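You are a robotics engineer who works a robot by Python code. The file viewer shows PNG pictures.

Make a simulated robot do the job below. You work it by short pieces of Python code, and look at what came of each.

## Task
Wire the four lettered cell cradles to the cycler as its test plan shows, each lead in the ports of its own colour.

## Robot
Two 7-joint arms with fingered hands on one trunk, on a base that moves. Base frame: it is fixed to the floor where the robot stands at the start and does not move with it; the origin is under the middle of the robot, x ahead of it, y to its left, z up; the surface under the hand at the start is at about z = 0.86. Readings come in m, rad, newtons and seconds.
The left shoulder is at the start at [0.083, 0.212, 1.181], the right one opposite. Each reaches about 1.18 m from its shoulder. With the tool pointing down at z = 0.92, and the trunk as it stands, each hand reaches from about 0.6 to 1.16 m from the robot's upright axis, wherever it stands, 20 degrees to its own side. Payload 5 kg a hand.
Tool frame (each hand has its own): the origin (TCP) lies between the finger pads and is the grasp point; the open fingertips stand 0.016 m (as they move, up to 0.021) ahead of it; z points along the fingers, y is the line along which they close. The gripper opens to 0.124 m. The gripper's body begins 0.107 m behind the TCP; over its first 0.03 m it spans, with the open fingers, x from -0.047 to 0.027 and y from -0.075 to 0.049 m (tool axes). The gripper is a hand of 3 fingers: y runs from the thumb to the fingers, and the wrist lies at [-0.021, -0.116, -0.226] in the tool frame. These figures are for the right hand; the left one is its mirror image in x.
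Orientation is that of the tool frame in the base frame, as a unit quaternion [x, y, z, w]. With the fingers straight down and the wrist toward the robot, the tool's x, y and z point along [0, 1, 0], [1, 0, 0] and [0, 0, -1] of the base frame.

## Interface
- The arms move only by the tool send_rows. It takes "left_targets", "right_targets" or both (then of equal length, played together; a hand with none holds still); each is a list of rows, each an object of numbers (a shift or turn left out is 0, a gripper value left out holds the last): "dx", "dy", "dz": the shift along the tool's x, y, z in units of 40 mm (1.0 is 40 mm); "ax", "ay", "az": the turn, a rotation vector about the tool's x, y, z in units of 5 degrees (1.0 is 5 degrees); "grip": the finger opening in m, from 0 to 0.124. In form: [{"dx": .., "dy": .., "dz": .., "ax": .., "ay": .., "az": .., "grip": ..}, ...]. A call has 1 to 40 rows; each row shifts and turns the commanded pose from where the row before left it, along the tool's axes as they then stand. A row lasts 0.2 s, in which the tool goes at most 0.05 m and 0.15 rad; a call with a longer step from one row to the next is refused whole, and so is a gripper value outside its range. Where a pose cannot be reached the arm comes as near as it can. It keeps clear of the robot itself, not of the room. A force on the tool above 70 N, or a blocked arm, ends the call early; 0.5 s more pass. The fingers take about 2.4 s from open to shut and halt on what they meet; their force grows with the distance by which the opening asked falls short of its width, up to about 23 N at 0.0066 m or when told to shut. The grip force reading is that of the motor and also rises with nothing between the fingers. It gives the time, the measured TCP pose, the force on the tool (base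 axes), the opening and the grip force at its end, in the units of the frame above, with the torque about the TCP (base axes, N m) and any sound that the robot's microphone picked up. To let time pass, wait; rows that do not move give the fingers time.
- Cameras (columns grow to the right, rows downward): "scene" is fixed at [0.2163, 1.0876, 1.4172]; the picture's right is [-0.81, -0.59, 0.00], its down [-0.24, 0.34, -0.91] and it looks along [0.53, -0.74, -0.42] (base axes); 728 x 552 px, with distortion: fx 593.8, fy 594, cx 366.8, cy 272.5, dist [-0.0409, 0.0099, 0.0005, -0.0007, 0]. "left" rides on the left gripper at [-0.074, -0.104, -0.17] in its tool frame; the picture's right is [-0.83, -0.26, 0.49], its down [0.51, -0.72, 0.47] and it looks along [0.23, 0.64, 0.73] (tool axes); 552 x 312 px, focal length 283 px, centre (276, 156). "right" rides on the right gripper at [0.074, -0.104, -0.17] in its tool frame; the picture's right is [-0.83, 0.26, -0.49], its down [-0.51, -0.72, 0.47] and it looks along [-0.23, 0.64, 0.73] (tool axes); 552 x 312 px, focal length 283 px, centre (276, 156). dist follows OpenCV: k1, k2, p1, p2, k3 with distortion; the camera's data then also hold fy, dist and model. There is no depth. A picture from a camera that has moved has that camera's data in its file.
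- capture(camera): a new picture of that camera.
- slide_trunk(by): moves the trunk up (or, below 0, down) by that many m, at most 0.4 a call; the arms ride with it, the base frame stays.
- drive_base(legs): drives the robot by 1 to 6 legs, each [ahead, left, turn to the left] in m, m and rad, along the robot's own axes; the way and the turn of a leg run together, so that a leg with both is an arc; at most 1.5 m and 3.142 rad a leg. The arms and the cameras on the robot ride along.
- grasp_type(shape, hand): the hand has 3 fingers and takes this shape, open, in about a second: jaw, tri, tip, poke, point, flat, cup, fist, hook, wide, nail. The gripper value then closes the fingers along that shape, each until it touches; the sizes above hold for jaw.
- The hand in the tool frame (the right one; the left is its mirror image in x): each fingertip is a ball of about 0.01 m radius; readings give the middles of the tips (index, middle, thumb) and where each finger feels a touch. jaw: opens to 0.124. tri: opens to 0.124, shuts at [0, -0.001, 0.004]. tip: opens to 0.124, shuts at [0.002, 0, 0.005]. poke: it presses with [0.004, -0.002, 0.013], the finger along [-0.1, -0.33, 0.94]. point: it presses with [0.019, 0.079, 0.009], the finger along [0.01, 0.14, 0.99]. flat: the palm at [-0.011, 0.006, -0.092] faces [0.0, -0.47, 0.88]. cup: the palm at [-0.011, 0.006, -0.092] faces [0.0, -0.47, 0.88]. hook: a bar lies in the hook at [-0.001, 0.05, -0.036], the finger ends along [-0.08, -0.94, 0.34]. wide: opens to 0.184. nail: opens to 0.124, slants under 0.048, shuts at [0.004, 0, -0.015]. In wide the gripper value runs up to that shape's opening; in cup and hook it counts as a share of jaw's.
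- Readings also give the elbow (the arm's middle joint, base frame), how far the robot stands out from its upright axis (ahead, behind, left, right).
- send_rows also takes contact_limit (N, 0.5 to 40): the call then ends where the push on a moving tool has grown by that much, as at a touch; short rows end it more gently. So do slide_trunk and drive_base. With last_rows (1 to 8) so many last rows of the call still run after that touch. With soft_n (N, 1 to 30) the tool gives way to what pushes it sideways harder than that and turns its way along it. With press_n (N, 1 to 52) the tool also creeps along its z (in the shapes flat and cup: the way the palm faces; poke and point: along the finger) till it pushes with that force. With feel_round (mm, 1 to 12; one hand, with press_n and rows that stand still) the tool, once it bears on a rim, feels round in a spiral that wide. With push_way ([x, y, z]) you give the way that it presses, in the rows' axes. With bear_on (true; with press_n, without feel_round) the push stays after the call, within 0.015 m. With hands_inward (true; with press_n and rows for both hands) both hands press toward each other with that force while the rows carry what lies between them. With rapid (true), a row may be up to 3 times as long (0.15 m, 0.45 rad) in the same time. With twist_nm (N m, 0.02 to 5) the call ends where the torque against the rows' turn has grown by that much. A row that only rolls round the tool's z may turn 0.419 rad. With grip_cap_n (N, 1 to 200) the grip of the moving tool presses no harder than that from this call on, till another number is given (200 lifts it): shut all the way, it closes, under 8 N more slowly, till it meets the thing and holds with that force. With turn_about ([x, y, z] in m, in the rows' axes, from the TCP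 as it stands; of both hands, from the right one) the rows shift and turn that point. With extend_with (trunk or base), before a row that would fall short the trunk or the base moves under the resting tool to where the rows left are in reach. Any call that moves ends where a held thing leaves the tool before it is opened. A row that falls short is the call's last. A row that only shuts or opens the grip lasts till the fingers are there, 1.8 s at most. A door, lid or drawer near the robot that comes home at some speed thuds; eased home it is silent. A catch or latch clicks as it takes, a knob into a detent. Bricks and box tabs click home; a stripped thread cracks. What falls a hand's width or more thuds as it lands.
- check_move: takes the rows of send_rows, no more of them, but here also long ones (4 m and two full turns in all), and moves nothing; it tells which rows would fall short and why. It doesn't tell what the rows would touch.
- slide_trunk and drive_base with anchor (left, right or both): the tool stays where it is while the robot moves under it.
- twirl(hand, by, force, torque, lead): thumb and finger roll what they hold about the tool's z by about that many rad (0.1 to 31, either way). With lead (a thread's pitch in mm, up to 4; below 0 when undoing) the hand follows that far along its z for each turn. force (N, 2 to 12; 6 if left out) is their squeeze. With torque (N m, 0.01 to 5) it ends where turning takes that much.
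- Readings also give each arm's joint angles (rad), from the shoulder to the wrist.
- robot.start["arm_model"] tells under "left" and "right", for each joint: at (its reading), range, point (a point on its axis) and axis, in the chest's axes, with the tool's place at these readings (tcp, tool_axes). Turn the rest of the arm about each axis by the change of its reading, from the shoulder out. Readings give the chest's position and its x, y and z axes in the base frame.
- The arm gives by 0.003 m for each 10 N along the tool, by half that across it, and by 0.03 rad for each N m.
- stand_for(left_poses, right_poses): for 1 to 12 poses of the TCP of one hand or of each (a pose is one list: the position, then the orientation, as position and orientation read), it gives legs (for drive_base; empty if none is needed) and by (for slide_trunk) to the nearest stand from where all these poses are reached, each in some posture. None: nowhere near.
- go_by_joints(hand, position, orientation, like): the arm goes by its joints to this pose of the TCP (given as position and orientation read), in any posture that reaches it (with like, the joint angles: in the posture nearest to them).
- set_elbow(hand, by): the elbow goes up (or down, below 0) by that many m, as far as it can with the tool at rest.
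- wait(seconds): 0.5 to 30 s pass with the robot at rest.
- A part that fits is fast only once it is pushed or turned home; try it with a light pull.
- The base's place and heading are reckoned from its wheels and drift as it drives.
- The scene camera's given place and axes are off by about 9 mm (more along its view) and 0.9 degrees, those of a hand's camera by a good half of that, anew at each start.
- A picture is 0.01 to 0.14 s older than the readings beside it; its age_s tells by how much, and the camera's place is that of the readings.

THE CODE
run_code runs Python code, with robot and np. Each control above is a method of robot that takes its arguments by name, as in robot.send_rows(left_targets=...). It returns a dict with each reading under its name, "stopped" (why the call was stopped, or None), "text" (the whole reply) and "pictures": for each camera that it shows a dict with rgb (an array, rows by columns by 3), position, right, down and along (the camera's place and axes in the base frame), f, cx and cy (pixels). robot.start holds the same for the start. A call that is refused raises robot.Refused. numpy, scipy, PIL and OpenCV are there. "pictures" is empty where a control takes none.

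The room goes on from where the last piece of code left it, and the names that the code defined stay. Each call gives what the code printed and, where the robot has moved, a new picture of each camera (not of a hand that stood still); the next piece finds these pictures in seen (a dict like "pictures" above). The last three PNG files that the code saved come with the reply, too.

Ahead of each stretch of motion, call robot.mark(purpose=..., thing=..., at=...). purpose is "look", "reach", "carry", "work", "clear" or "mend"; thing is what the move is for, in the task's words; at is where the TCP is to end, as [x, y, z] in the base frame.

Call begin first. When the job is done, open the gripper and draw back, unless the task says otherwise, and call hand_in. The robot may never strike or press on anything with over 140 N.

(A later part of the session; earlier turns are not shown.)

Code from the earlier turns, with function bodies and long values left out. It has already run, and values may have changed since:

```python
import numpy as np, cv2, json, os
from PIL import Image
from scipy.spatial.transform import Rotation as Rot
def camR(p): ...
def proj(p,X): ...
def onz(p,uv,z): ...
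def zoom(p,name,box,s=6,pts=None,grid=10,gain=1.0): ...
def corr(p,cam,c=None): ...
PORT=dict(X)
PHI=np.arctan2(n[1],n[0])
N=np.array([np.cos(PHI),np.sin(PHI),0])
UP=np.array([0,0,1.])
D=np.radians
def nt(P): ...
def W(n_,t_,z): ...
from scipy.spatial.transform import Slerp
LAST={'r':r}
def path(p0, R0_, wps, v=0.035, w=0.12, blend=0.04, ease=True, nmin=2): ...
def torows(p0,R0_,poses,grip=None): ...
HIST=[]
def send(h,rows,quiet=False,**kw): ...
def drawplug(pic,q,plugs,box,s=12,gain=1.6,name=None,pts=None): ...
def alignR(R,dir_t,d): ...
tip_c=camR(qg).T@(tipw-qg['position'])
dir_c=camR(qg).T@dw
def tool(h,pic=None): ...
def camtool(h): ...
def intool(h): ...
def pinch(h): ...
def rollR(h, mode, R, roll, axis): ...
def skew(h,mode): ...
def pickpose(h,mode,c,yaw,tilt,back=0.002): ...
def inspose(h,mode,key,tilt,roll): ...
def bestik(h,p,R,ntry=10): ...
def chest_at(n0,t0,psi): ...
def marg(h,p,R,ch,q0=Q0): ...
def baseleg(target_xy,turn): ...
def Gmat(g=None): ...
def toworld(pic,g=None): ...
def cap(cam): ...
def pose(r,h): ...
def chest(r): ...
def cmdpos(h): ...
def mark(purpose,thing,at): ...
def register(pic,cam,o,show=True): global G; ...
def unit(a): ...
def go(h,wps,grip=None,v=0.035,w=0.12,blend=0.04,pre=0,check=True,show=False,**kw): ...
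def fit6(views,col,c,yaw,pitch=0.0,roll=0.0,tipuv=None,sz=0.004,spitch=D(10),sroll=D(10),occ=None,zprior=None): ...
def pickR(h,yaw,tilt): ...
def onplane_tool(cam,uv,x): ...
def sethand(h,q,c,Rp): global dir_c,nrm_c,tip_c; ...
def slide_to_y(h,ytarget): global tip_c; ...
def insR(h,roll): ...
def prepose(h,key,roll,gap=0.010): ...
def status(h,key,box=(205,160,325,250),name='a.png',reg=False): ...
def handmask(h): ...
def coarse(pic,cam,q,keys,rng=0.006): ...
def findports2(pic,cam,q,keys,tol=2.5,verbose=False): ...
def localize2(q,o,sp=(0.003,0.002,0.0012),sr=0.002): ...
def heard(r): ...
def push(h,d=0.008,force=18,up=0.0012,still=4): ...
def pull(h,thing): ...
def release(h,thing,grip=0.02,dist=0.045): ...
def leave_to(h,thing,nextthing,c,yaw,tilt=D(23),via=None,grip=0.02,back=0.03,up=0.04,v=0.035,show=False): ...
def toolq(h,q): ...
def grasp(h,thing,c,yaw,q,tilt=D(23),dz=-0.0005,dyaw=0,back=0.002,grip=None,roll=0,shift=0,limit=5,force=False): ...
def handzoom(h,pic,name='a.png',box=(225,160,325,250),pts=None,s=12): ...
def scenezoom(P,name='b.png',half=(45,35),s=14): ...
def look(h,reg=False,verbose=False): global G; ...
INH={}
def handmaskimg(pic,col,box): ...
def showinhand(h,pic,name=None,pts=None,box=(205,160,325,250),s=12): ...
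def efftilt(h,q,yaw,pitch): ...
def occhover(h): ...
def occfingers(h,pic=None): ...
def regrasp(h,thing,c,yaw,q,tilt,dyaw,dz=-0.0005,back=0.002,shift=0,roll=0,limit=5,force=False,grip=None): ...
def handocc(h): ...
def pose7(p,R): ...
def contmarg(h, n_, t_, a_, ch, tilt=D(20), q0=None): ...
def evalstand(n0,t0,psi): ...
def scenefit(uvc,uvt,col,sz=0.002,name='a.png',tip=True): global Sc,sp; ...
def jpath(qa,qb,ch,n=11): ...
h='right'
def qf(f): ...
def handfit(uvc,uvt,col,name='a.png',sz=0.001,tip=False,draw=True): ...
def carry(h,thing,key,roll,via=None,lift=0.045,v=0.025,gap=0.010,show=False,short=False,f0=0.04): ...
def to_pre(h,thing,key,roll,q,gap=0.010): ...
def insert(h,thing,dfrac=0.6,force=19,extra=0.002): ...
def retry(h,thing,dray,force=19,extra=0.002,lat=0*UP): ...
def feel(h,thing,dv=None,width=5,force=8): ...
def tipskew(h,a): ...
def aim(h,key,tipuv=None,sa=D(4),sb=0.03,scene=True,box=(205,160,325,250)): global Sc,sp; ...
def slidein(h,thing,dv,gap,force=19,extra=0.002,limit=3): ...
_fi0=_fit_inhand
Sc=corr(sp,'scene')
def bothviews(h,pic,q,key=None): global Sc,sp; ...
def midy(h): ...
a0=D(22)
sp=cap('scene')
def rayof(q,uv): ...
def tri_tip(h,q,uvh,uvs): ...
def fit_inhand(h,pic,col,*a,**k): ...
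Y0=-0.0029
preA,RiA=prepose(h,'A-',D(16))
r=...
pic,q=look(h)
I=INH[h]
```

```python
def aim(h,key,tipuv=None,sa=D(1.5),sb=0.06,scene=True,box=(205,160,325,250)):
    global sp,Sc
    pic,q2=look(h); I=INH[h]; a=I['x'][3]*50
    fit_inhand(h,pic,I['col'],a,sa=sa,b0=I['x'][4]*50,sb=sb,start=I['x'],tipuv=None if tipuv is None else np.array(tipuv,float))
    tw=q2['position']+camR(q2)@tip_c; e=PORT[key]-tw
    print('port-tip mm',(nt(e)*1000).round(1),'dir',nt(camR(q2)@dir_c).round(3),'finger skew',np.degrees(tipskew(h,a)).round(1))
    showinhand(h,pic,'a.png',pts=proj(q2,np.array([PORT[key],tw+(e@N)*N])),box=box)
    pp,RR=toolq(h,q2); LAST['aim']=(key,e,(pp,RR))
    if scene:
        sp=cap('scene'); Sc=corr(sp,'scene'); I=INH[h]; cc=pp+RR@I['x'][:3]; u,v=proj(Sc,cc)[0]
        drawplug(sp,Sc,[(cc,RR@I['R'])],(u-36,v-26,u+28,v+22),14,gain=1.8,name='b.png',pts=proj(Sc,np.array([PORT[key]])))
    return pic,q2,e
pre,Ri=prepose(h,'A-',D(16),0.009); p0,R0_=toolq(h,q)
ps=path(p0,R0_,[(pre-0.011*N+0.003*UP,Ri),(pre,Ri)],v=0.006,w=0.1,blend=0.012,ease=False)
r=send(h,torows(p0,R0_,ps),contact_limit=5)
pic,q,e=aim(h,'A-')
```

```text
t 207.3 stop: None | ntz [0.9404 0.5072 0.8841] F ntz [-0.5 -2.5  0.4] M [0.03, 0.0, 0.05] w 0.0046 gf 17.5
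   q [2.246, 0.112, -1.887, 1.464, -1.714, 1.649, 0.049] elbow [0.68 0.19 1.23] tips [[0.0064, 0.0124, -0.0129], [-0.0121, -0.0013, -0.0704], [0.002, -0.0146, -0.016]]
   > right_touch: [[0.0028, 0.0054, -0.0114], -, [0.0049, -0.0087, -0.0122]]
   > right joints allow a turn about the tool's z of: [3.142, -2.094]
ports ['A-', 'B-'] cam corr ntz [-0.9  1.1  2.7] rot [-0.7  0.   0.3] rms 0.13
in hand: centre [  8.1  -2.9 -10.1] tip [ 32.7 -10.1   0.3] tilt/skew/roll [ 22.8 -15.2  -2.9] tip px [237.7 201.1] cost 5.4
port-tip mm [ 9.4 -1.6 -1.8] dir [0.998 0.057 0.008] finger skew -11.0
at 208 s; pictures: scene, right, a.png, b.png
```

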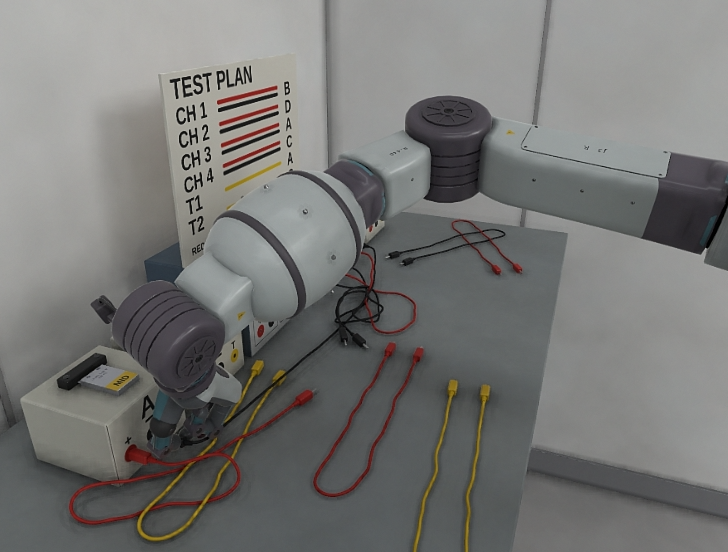

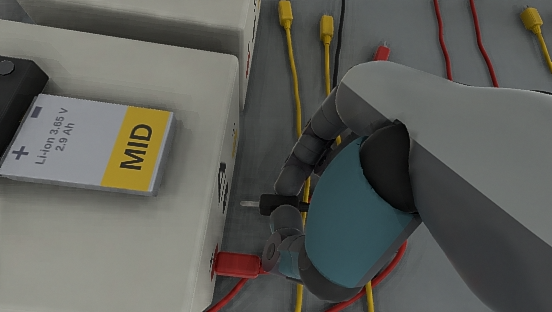

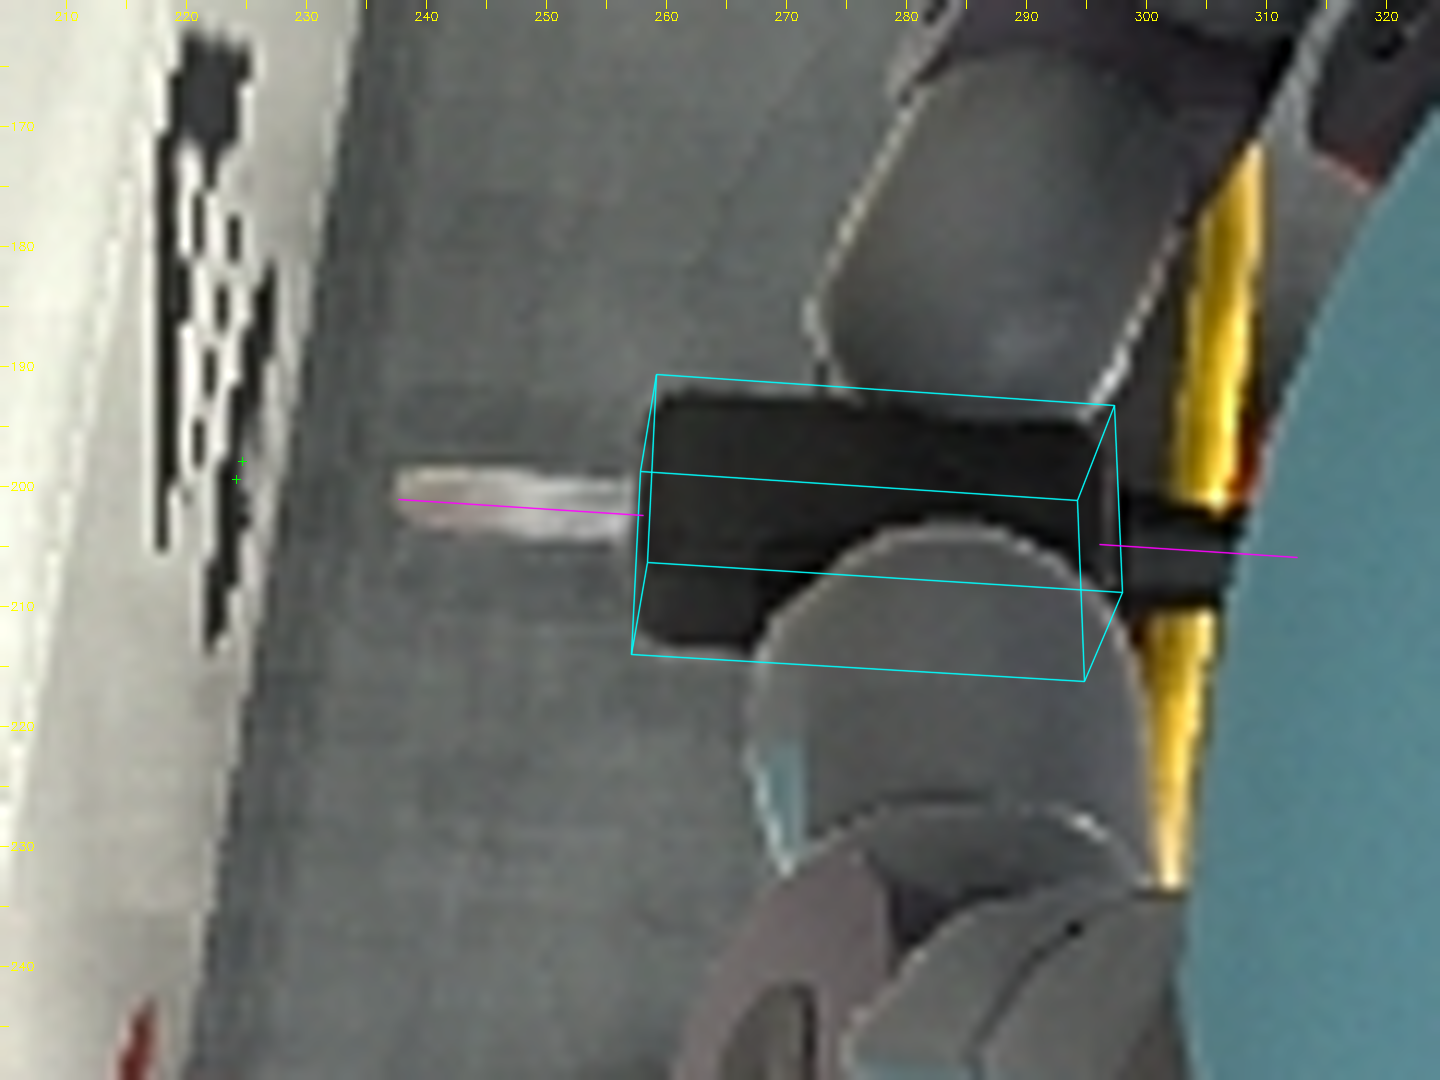

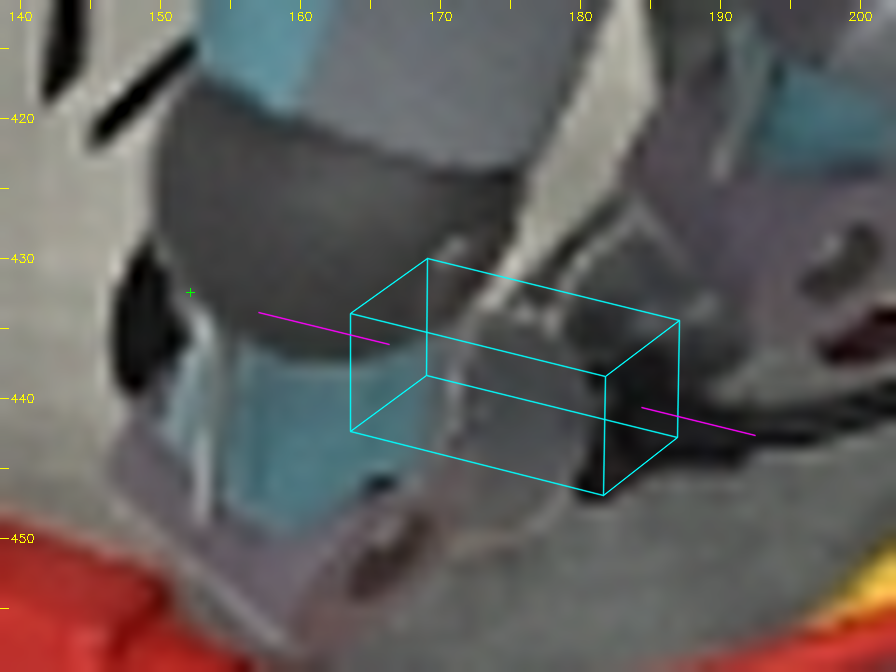

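```python
_loc2=localize2
def localize2(q,o,sp=None,sr=0.002):
    wide=len(o)>=4
    return _loc2(q,o,sp or ((0.003,0.002,0.0012) if wide else (0.003,0.002,0.0004)),sr)
pic,q,e=aim(h,'A-')
```

```text
ports ['A-', 'B-'] cam corr ntz [-0.6  1.2  0.3] rot [-2.2  0.1  0.1] rms 0.33
in hand: centre [  6.6  -2.9 -10.1] tip [ 31.  -11.    0.2] tilt/skew/roll [ 22.9 -17.   -3.5] tip px [239.5 203.2] cost 3.4
port-tip mm [10.4 -2.7  0.9] dir [0.996 0.088 0.015] finger skew -11.0
at 208 s; pictures: a.png, b.png
```

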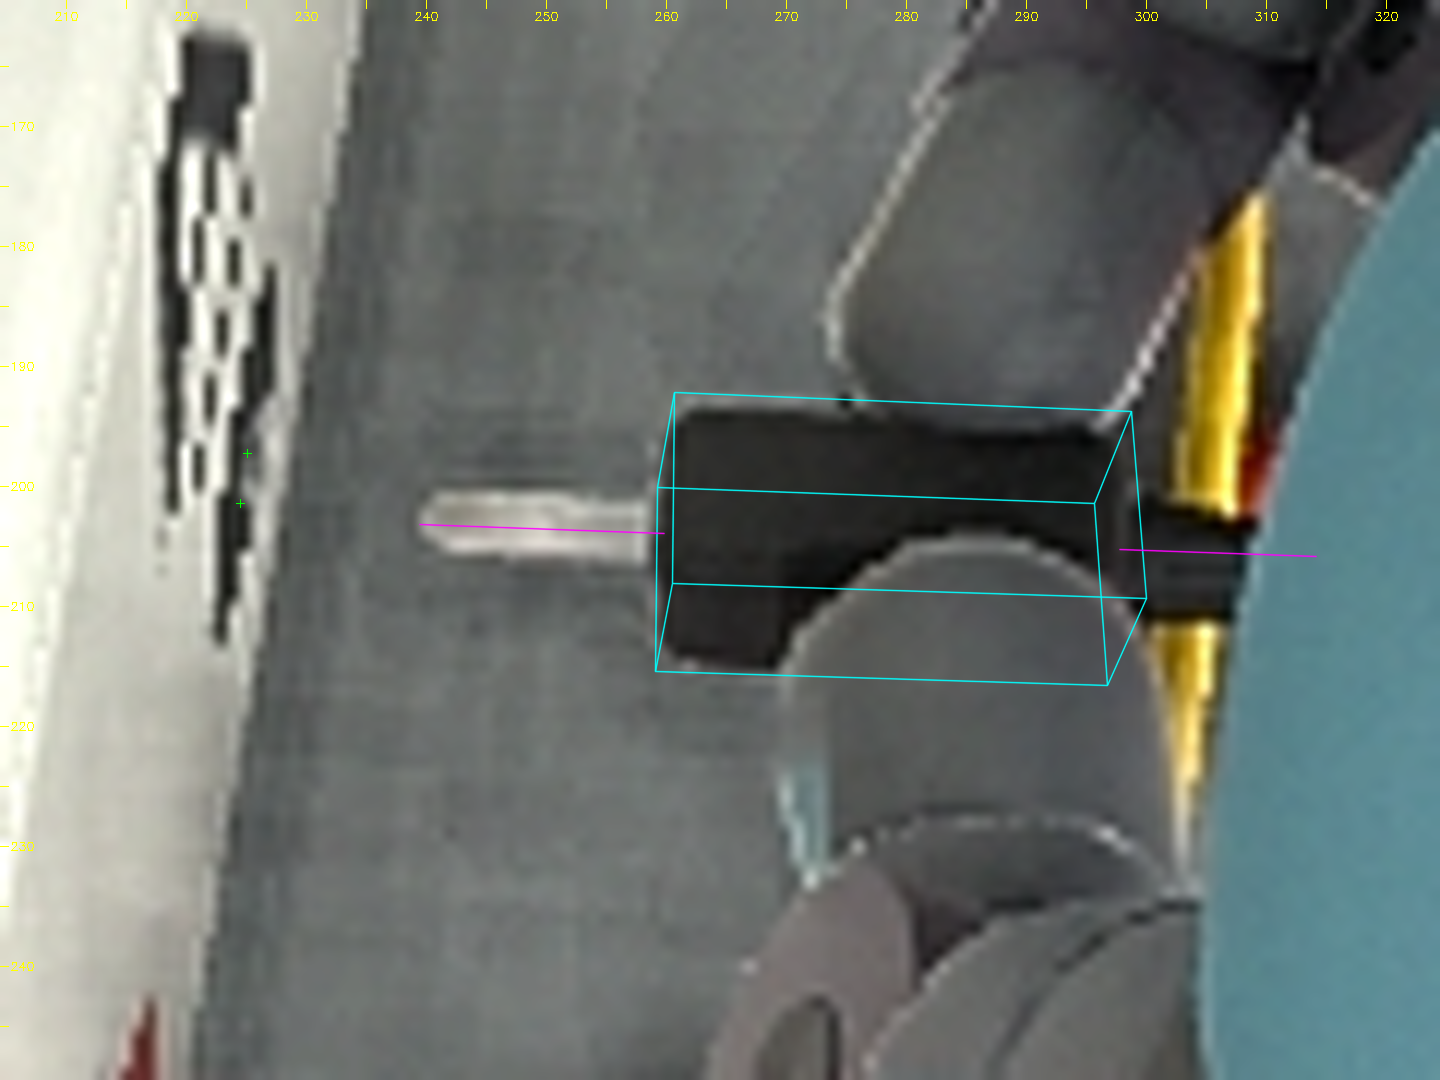

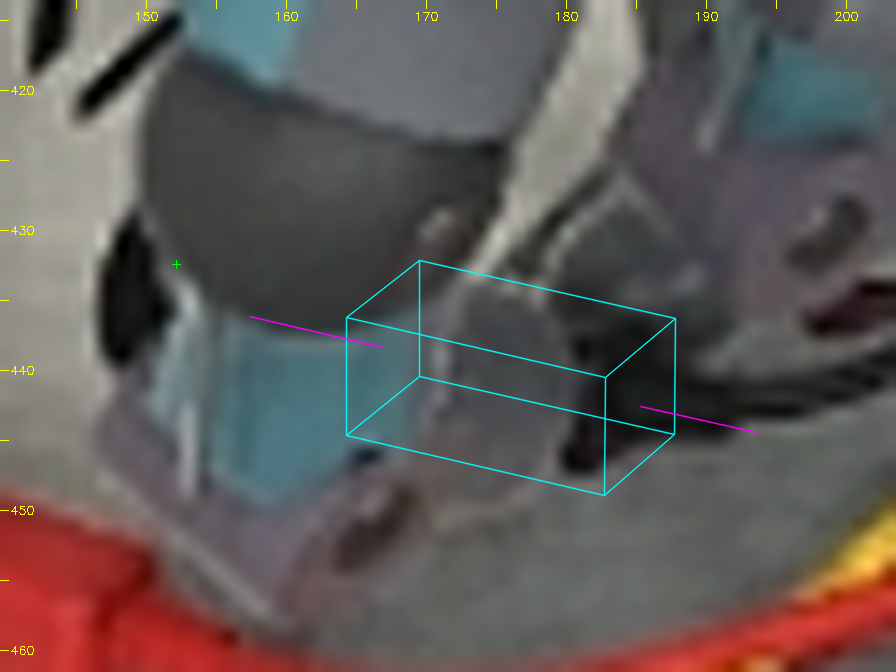

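```python
pic,q,e=aim(h,'A-',scene=False,sb=0.1)
ok=insert(h,'black lead plug into A minus',dfrac=0.7); print(ok)
_=status(h,'A-',name='c.png')
```

```text
ports ['A-', 'B-'] cam corr ntz [-0.6  1.2  0.3] rot [-2.3  0.1  0.1] rms 0.35
in hand: centre [  6.7  -2.9 -10.4] tip [ 31.  -11.5  -0.2] tilt/skew/roll [ 22.8 -18.1  -4.2] tip px [239.4 203.6] cost 3.3
port-tip mm [10.4 -3.1  0.4] dir [0.994 0.105 0.021] finger skew -11.0
ports ['B-'] cam corr ntz [-1.3 -0.6  0. ] rot [-0.2  0.1 -0.1] rms 0.02
slide in: stopped tip past port mm: reading [-9.2  3.8  1.3] cmd [-8.3  0.9 -0.7] seen [-10.    2.4   0.9] F [-0.4 -1.5  0.2] []
not in
False
ports ['B-'] cam corr ntz [-1.3 -0.6  0. ] rot [-0.2  0.1 -0.1] rms 0.02
tip-port mm [-10.    2.4   0.9] dir [0.996 0.085 0.013]
at 209 s; pictures: scene, a.png, b.png, c.png
```

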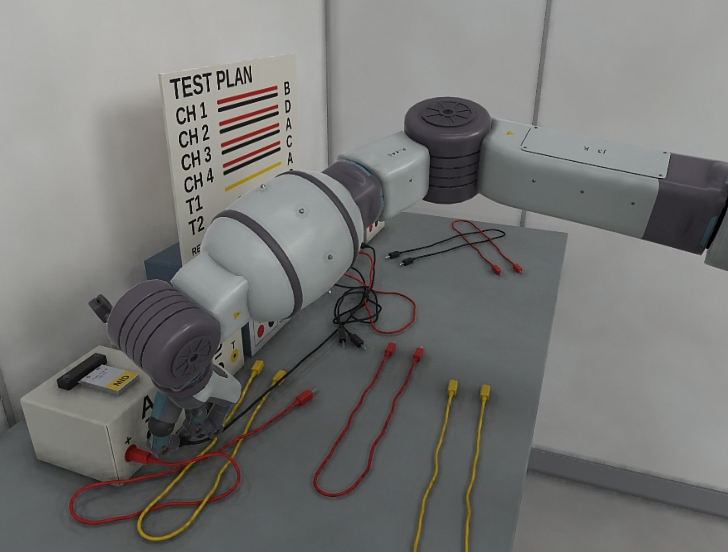

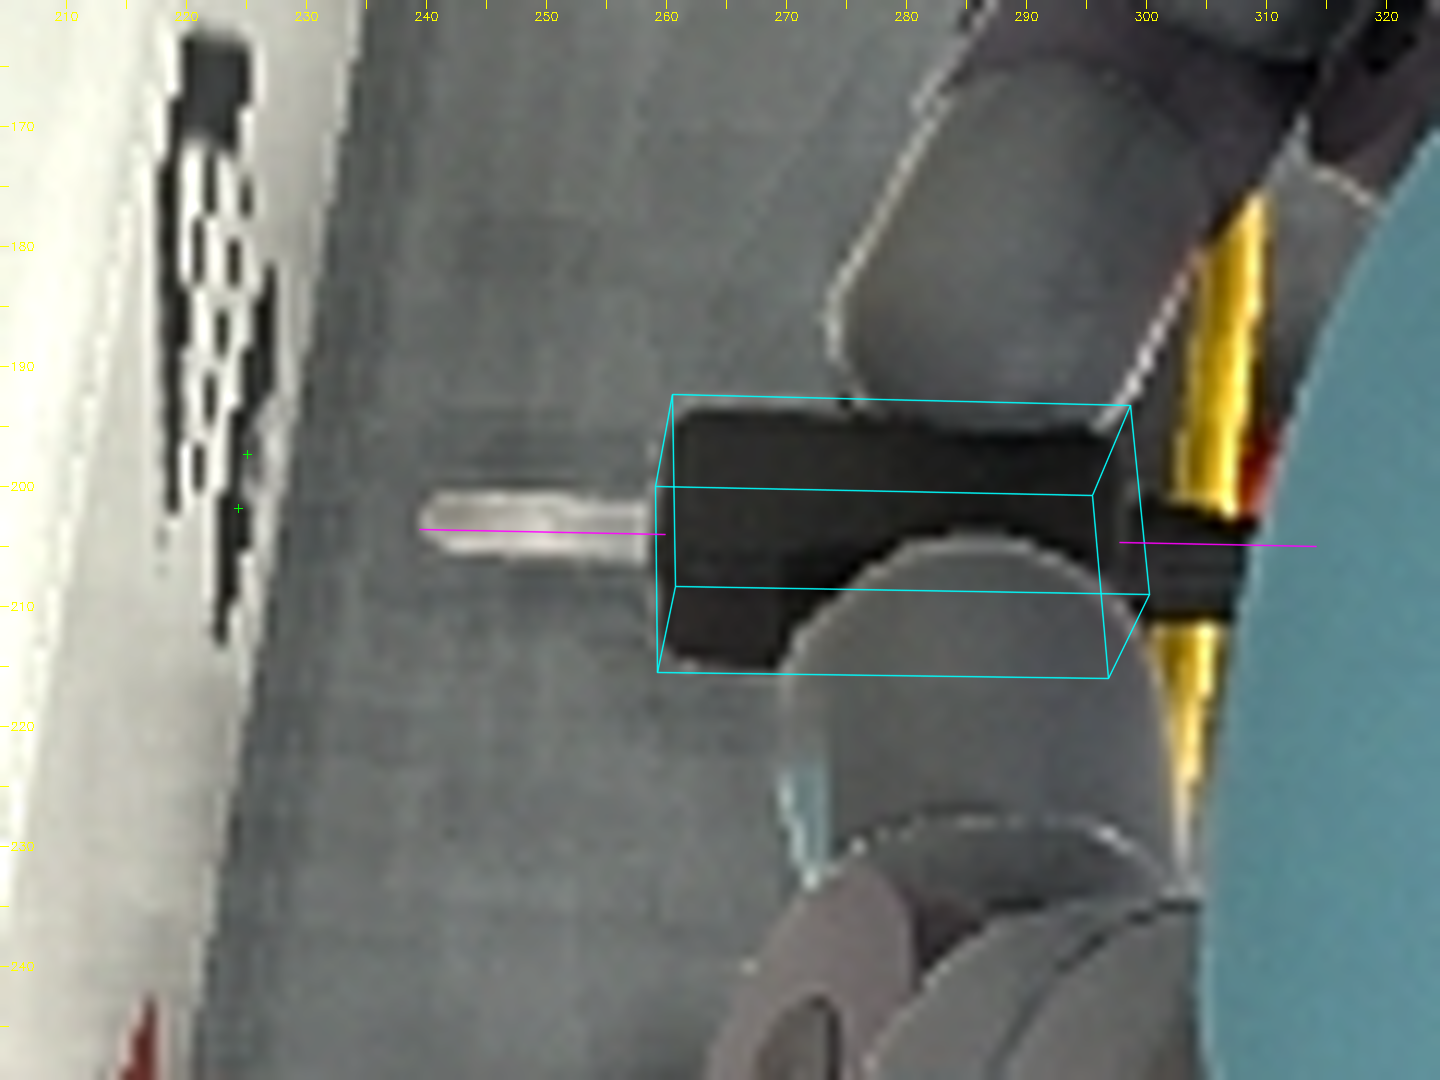

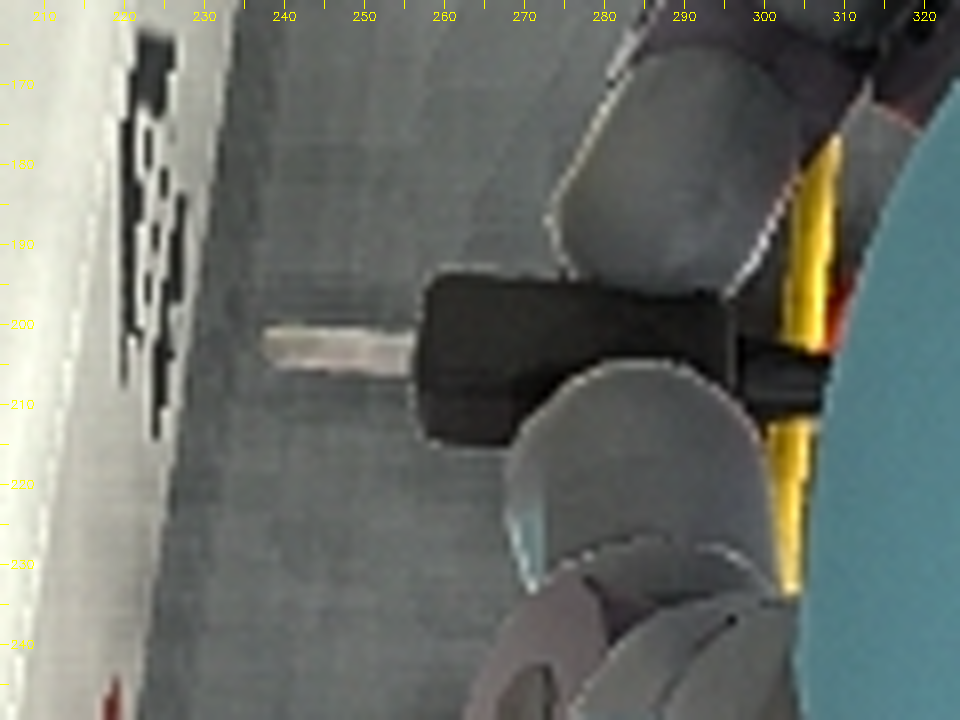

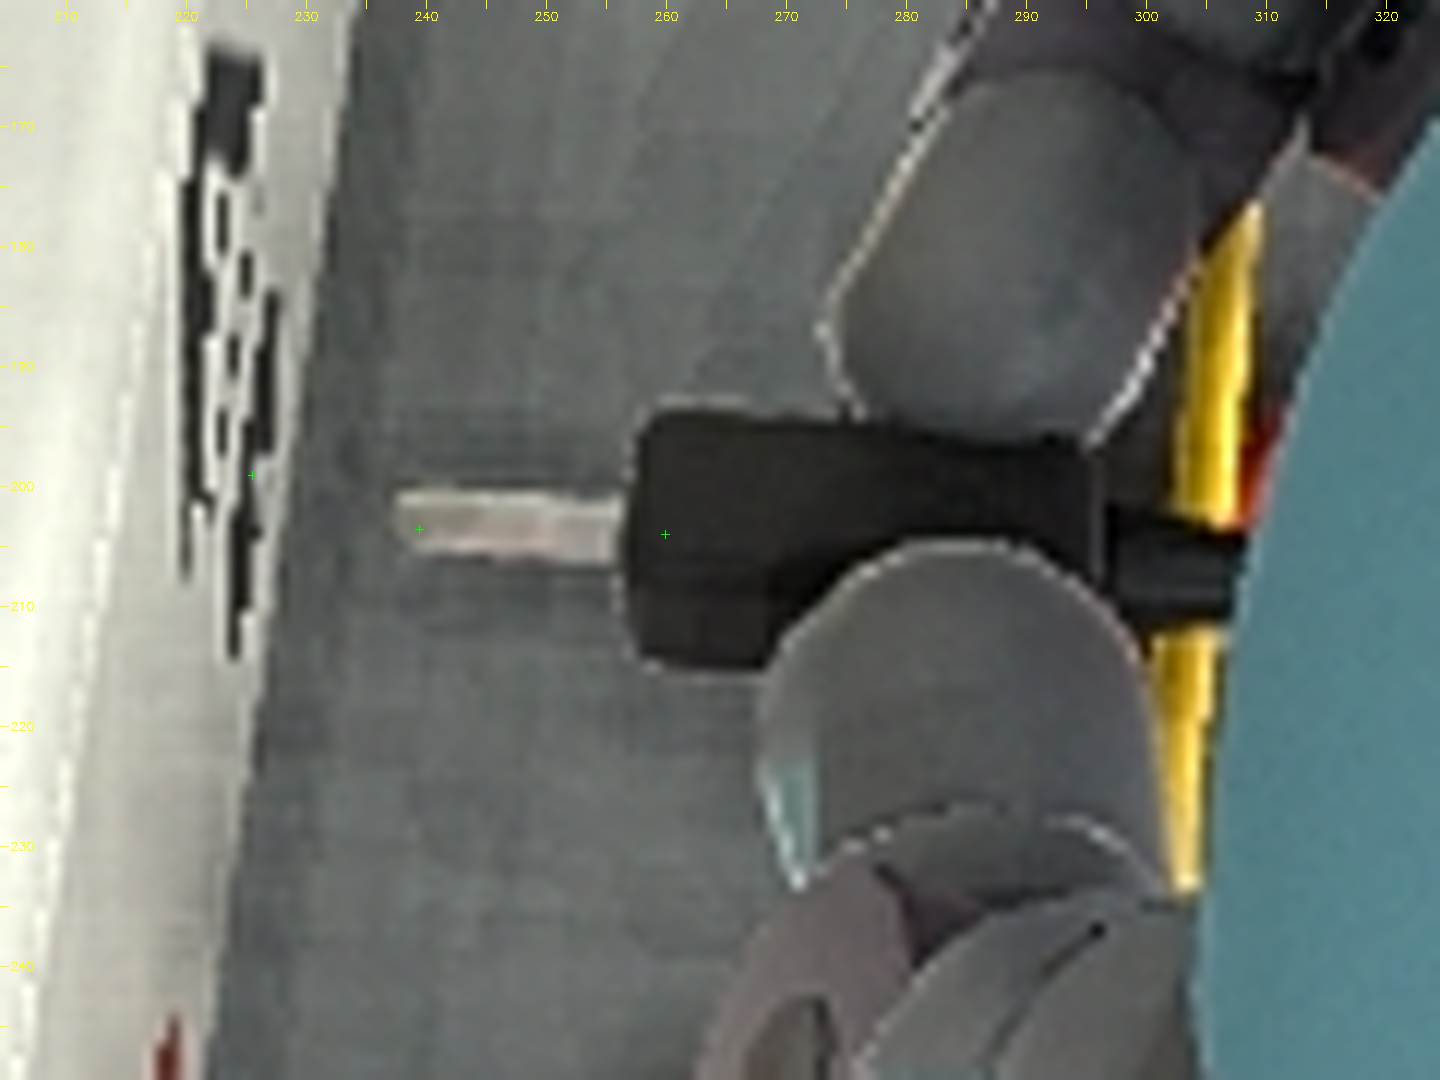

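```python
print('\n'.join(l for l in HIST[-1]['text'].split('\n') if not l.startswith('left')))
pic,q=look(h); zoom(pic,'a.png',(200,200,340,312),10,gain=1.7)
sp=cap('scene'); _=zoom(sp,'b.png',(115,400,235,480),12,gain=1.7)
```

```text
t: 209.3
right_position: [0.7664, 0.7356, 0.8856]
right_orientation: [0.978, -0.006, 0.157, -0.135]
right_force: [0.0, -1.6, 0.2]
right_moment: [0.03, -0.02, 0.05]
right_grip_width: 0.0026
right_grasp_force: 22.8
right_shape: nail
right_fingertips: [[0.0063, 0.012, -0.0129], [-0.0121, -0.0013, -0.0704], [0.002, -0.0147, -0.0162]]
right_touch: [[0.0026, 0.0052, -0.0084], -, [0.0041, -0.0079, -0.0082]]
right_joint angles: [2.243, 0.106, -1.883, 1.447, -1.705, 1.66, 0.058]
right_elbow: [0.6026, 0.3682, 1.2298]
right joints allow a turn about the tool's z of: [3.142, -2.094]
trunk travel left (down, up): [-0.374, 0.189]
robot x, y, heading: [0.0095, 0.4917, 0.188]
stands out: [0.826, 0.279, 0.845, 0.311]
chest position: [0.0723, 0.5009, 1.1902]
chest axes: [[0.8403, 0.1583, -0.5186], [-0.1849, 0.9828, 0.0003], [0.5097, 0.0956, 0.855]]
stopped in row 2 (right hand): the force on the tool changed by as much as was asked; the commanded pose now lies on the row's line, as far along as the tool got
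ports ['B-'] cam corr ntz [-1.3 -0.7  0. ] rot [-0.3  0.1 -0.1] rms 0.02
at 209 s; pictures: a.png, b.png
```

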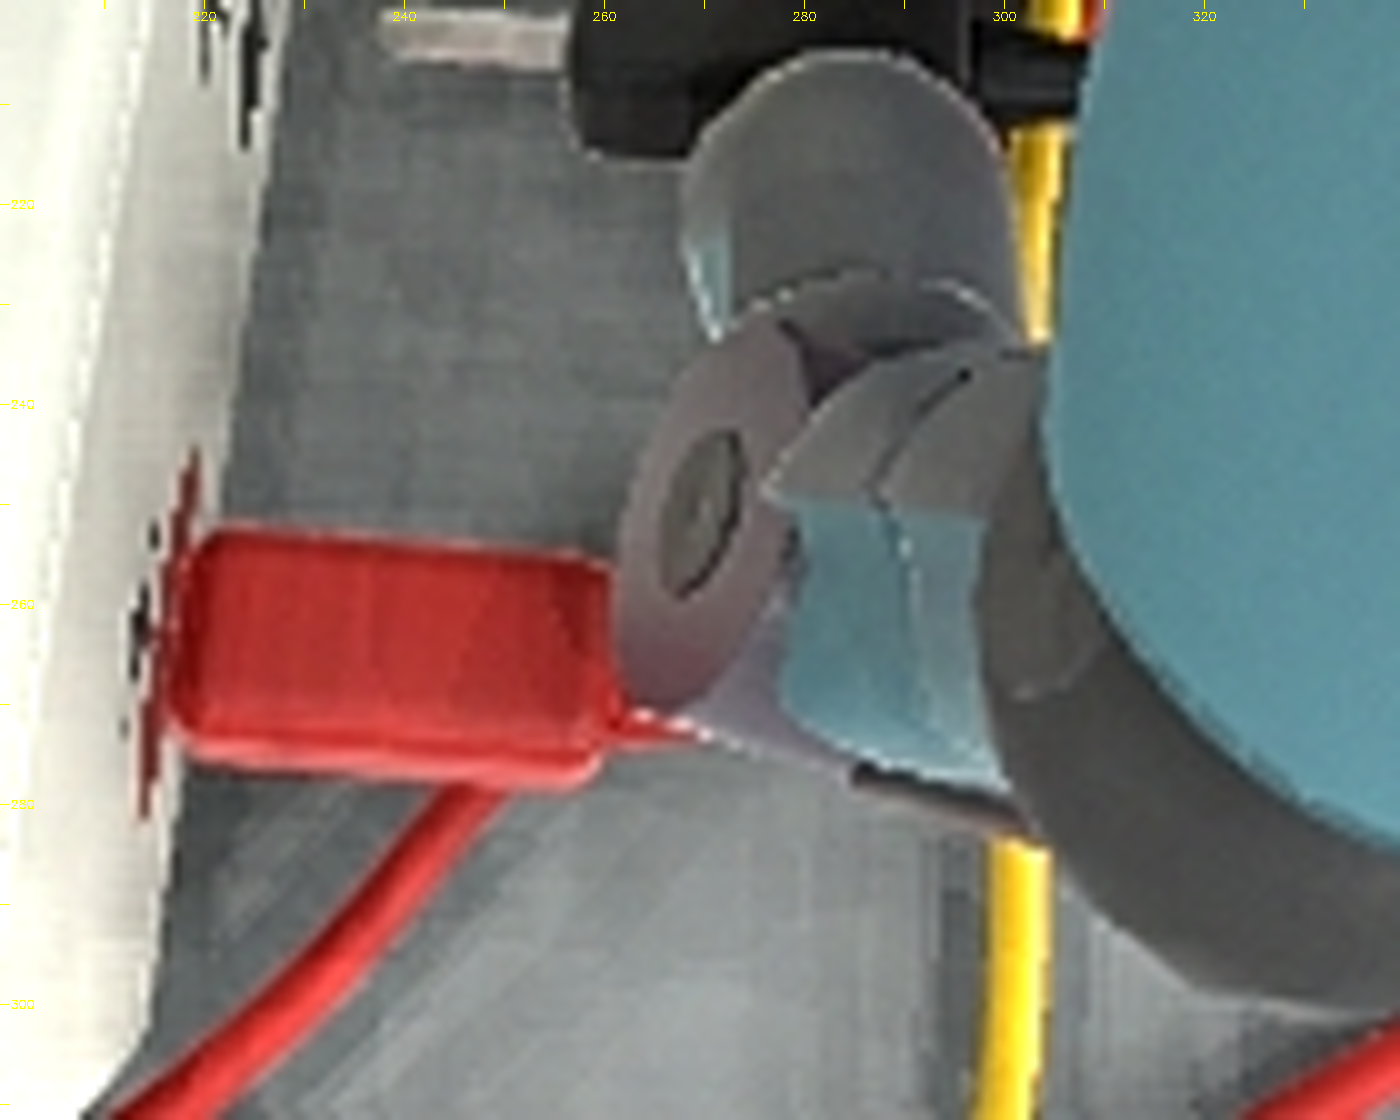

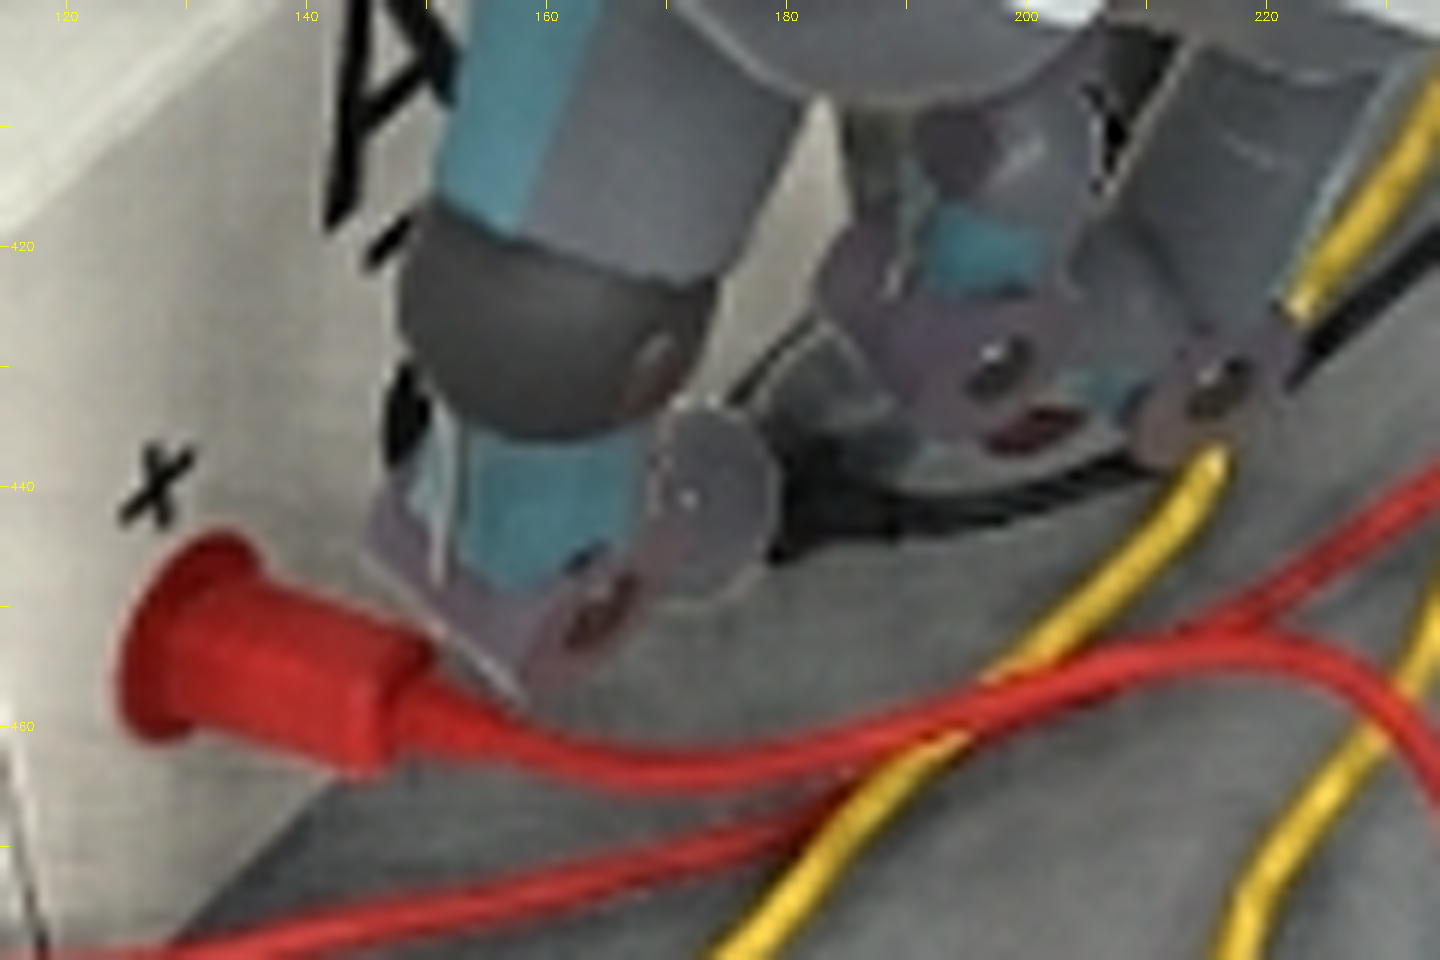

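```python
def adjust(h,key,droll,gap,dfrac=1.0,n=4,**kw):
    pic,q=look(h); I=INH[h]
    fit_inhand(h,pic,I['col'],I['x'][3]*50,sa=D(1.5),b0=I['x'][4]*50,sb=0.08,start=I['x'])
    pp,RR=toolq(h,q); tip_t,dir_t=intool(h)
    R1=alignR(RR,dir_t,N); R1=Rot.from_rotvec(dfrac*Rot.from_matrix(R1@RR.T).as_rotvec()).as_matrix()@RR
    R2=rollR(h,1,RR,droll,N); R1=rollR(h,1,R1,droll,N)
    t0=pp+RR@tip_t; t1=PORT[key]-gap*N
    ps=[(t0-0.001*N-Slerp([0,1],Rot.from_matrix([RR,R2]))(0.5).as_matrix()@tip_t,Slerp([0,1],Rot.from_matrix([RR,R2]))(0.5).as_matrix()),(t0-R2@tip_t,R2)]
    for f in np.linspace(0,1,n-1)[1:]:
        Rf=Slerp([0,1],Rot.from_matrix([R2,R1]))(f).as_matrix(); ps.append((t0+(t1-t0)*f-Rf@tip_t,Rf))
    return send(h,torows(pp,RR,ps),**kw)
r=adjust(h,'A-',D(10),0.007,dfrac=0.7)
pic,q,e=aim(h,'A-',sb=0.08)
zoom(pic,'c.png',(200,170,340,312),8,gain=1.7);
```

```text
ports ['B-'] cam corr ntz [-1.3 -0.6  0. ] rot [-0.2  0.1 -0.1] rms 0.02
in hand: centre [ 7.6 -2.9 -7.9] tip [ 32.1 -11.    2.2] tilt/skew/roll [ 22.5 -17.   -2.5] tip px [237.  203.5] cost 4.5
t 210.7 stop: None | ntz [0.9422 0.507  0.8851] F ntz [-0.7 -2.2  0.5] M [-0.01, -0.01, 0.09] w 0.0026 gf 23.3
   q [2.213, 0.187, -1.815, 1.482, -1.676, 1.569, 0.096] elbow [0.67 0.15 1.22] tips [[0.0063, 0.012, -0.0129], [-0.0121, -0.0013, -0.0704], [0.002, -0.0147, -0.0162]]
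   > right_touch: [[0.0021, 0.0054, -0.0087], -, [0.0031, -0.0076, -0.0079]]
   > right joints allow a turn about the tool's z of: [2.967, -1.92]
ports [] cam corr ntz [0. 0. 0.] rot [0. 0. 0.] rms None
in hand: centre [ 7.6 -2.9 -7.9] tip [ 32.2 -10.8   2.1] tilt/skew/roll [ 22.3 -16.5  -3.4] tip px [237.  203.1] cost 4.7
port-tip mm [4.6 2.3 0.6] dir [ 1.    -0.005  0.009] finger skew -11.1
at 211 s; pictures: scene, right, a.png, b.png, c.png
```

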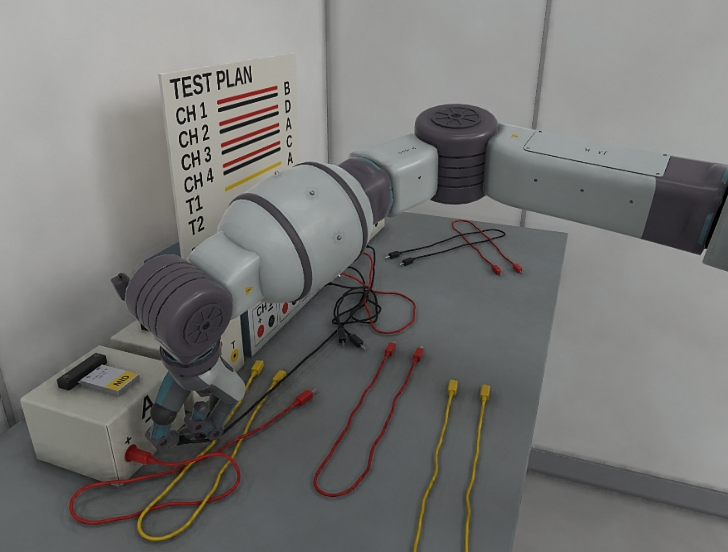

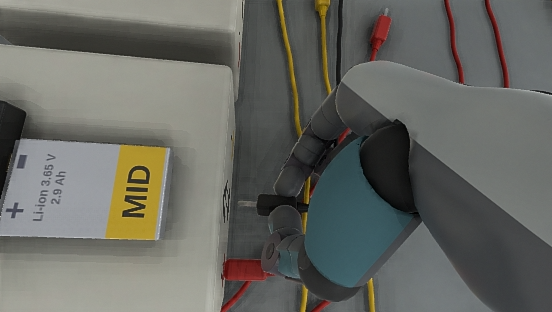

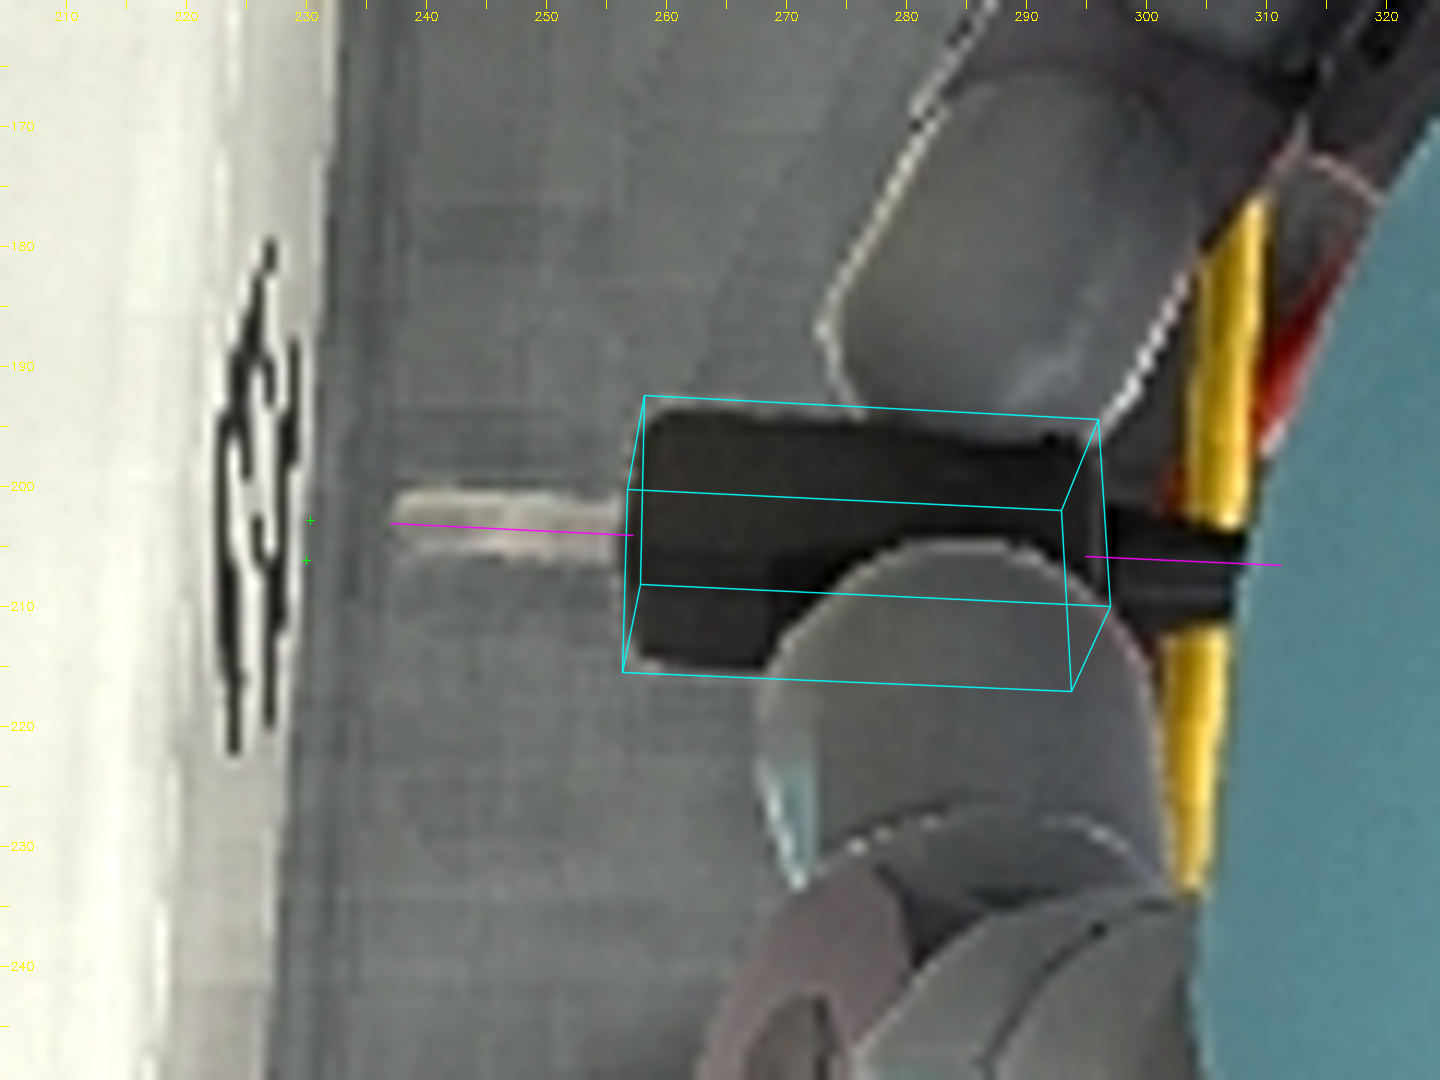

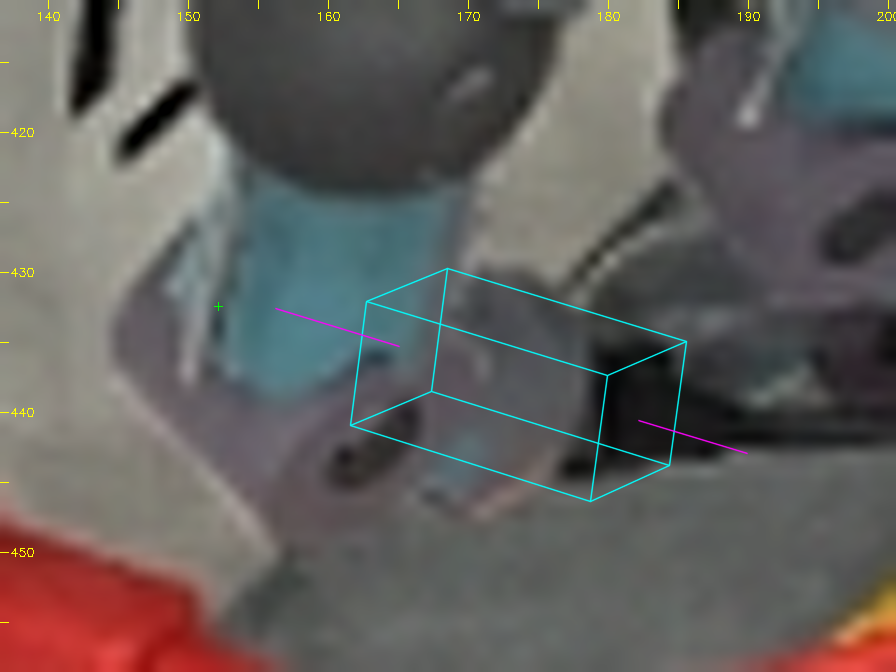

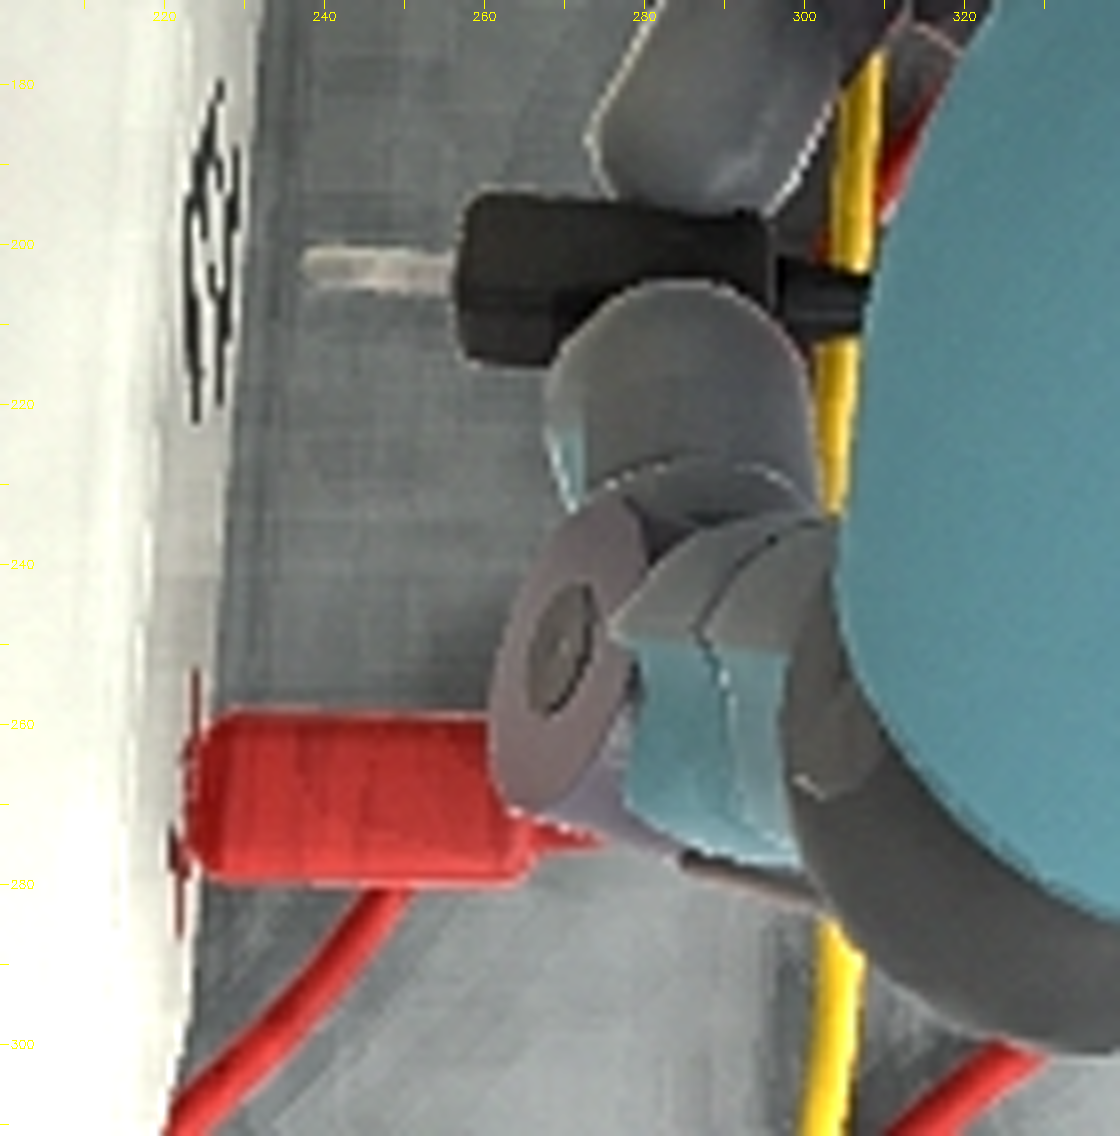

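```python
pic=cap(h); q=corr(pic,h)
ks=['A+','A-','AT','B+','B-']; uv=proj(q,np.array([PORT[k] for k in ks])); print(uv.round(1))
ims=[zoom(pic,None,(int(u)-12,max(int(v)-24,0),int(u)+12,max(int(v)-24,0)+48),16,gain=1.3,grid=5) for u,v in uv]
hh=min(i.shape[0] for i in ims); Image.fromarray(np.hstack([i[:hh] for i in ims])).save('a.png')
```

```text
[[225.6 270.7]
 [230.1 206.2]
 [234.1 147.7]
 [240.6  54.5]
 [243.7   9. ]]
at 211 s; pictures: a.png
```

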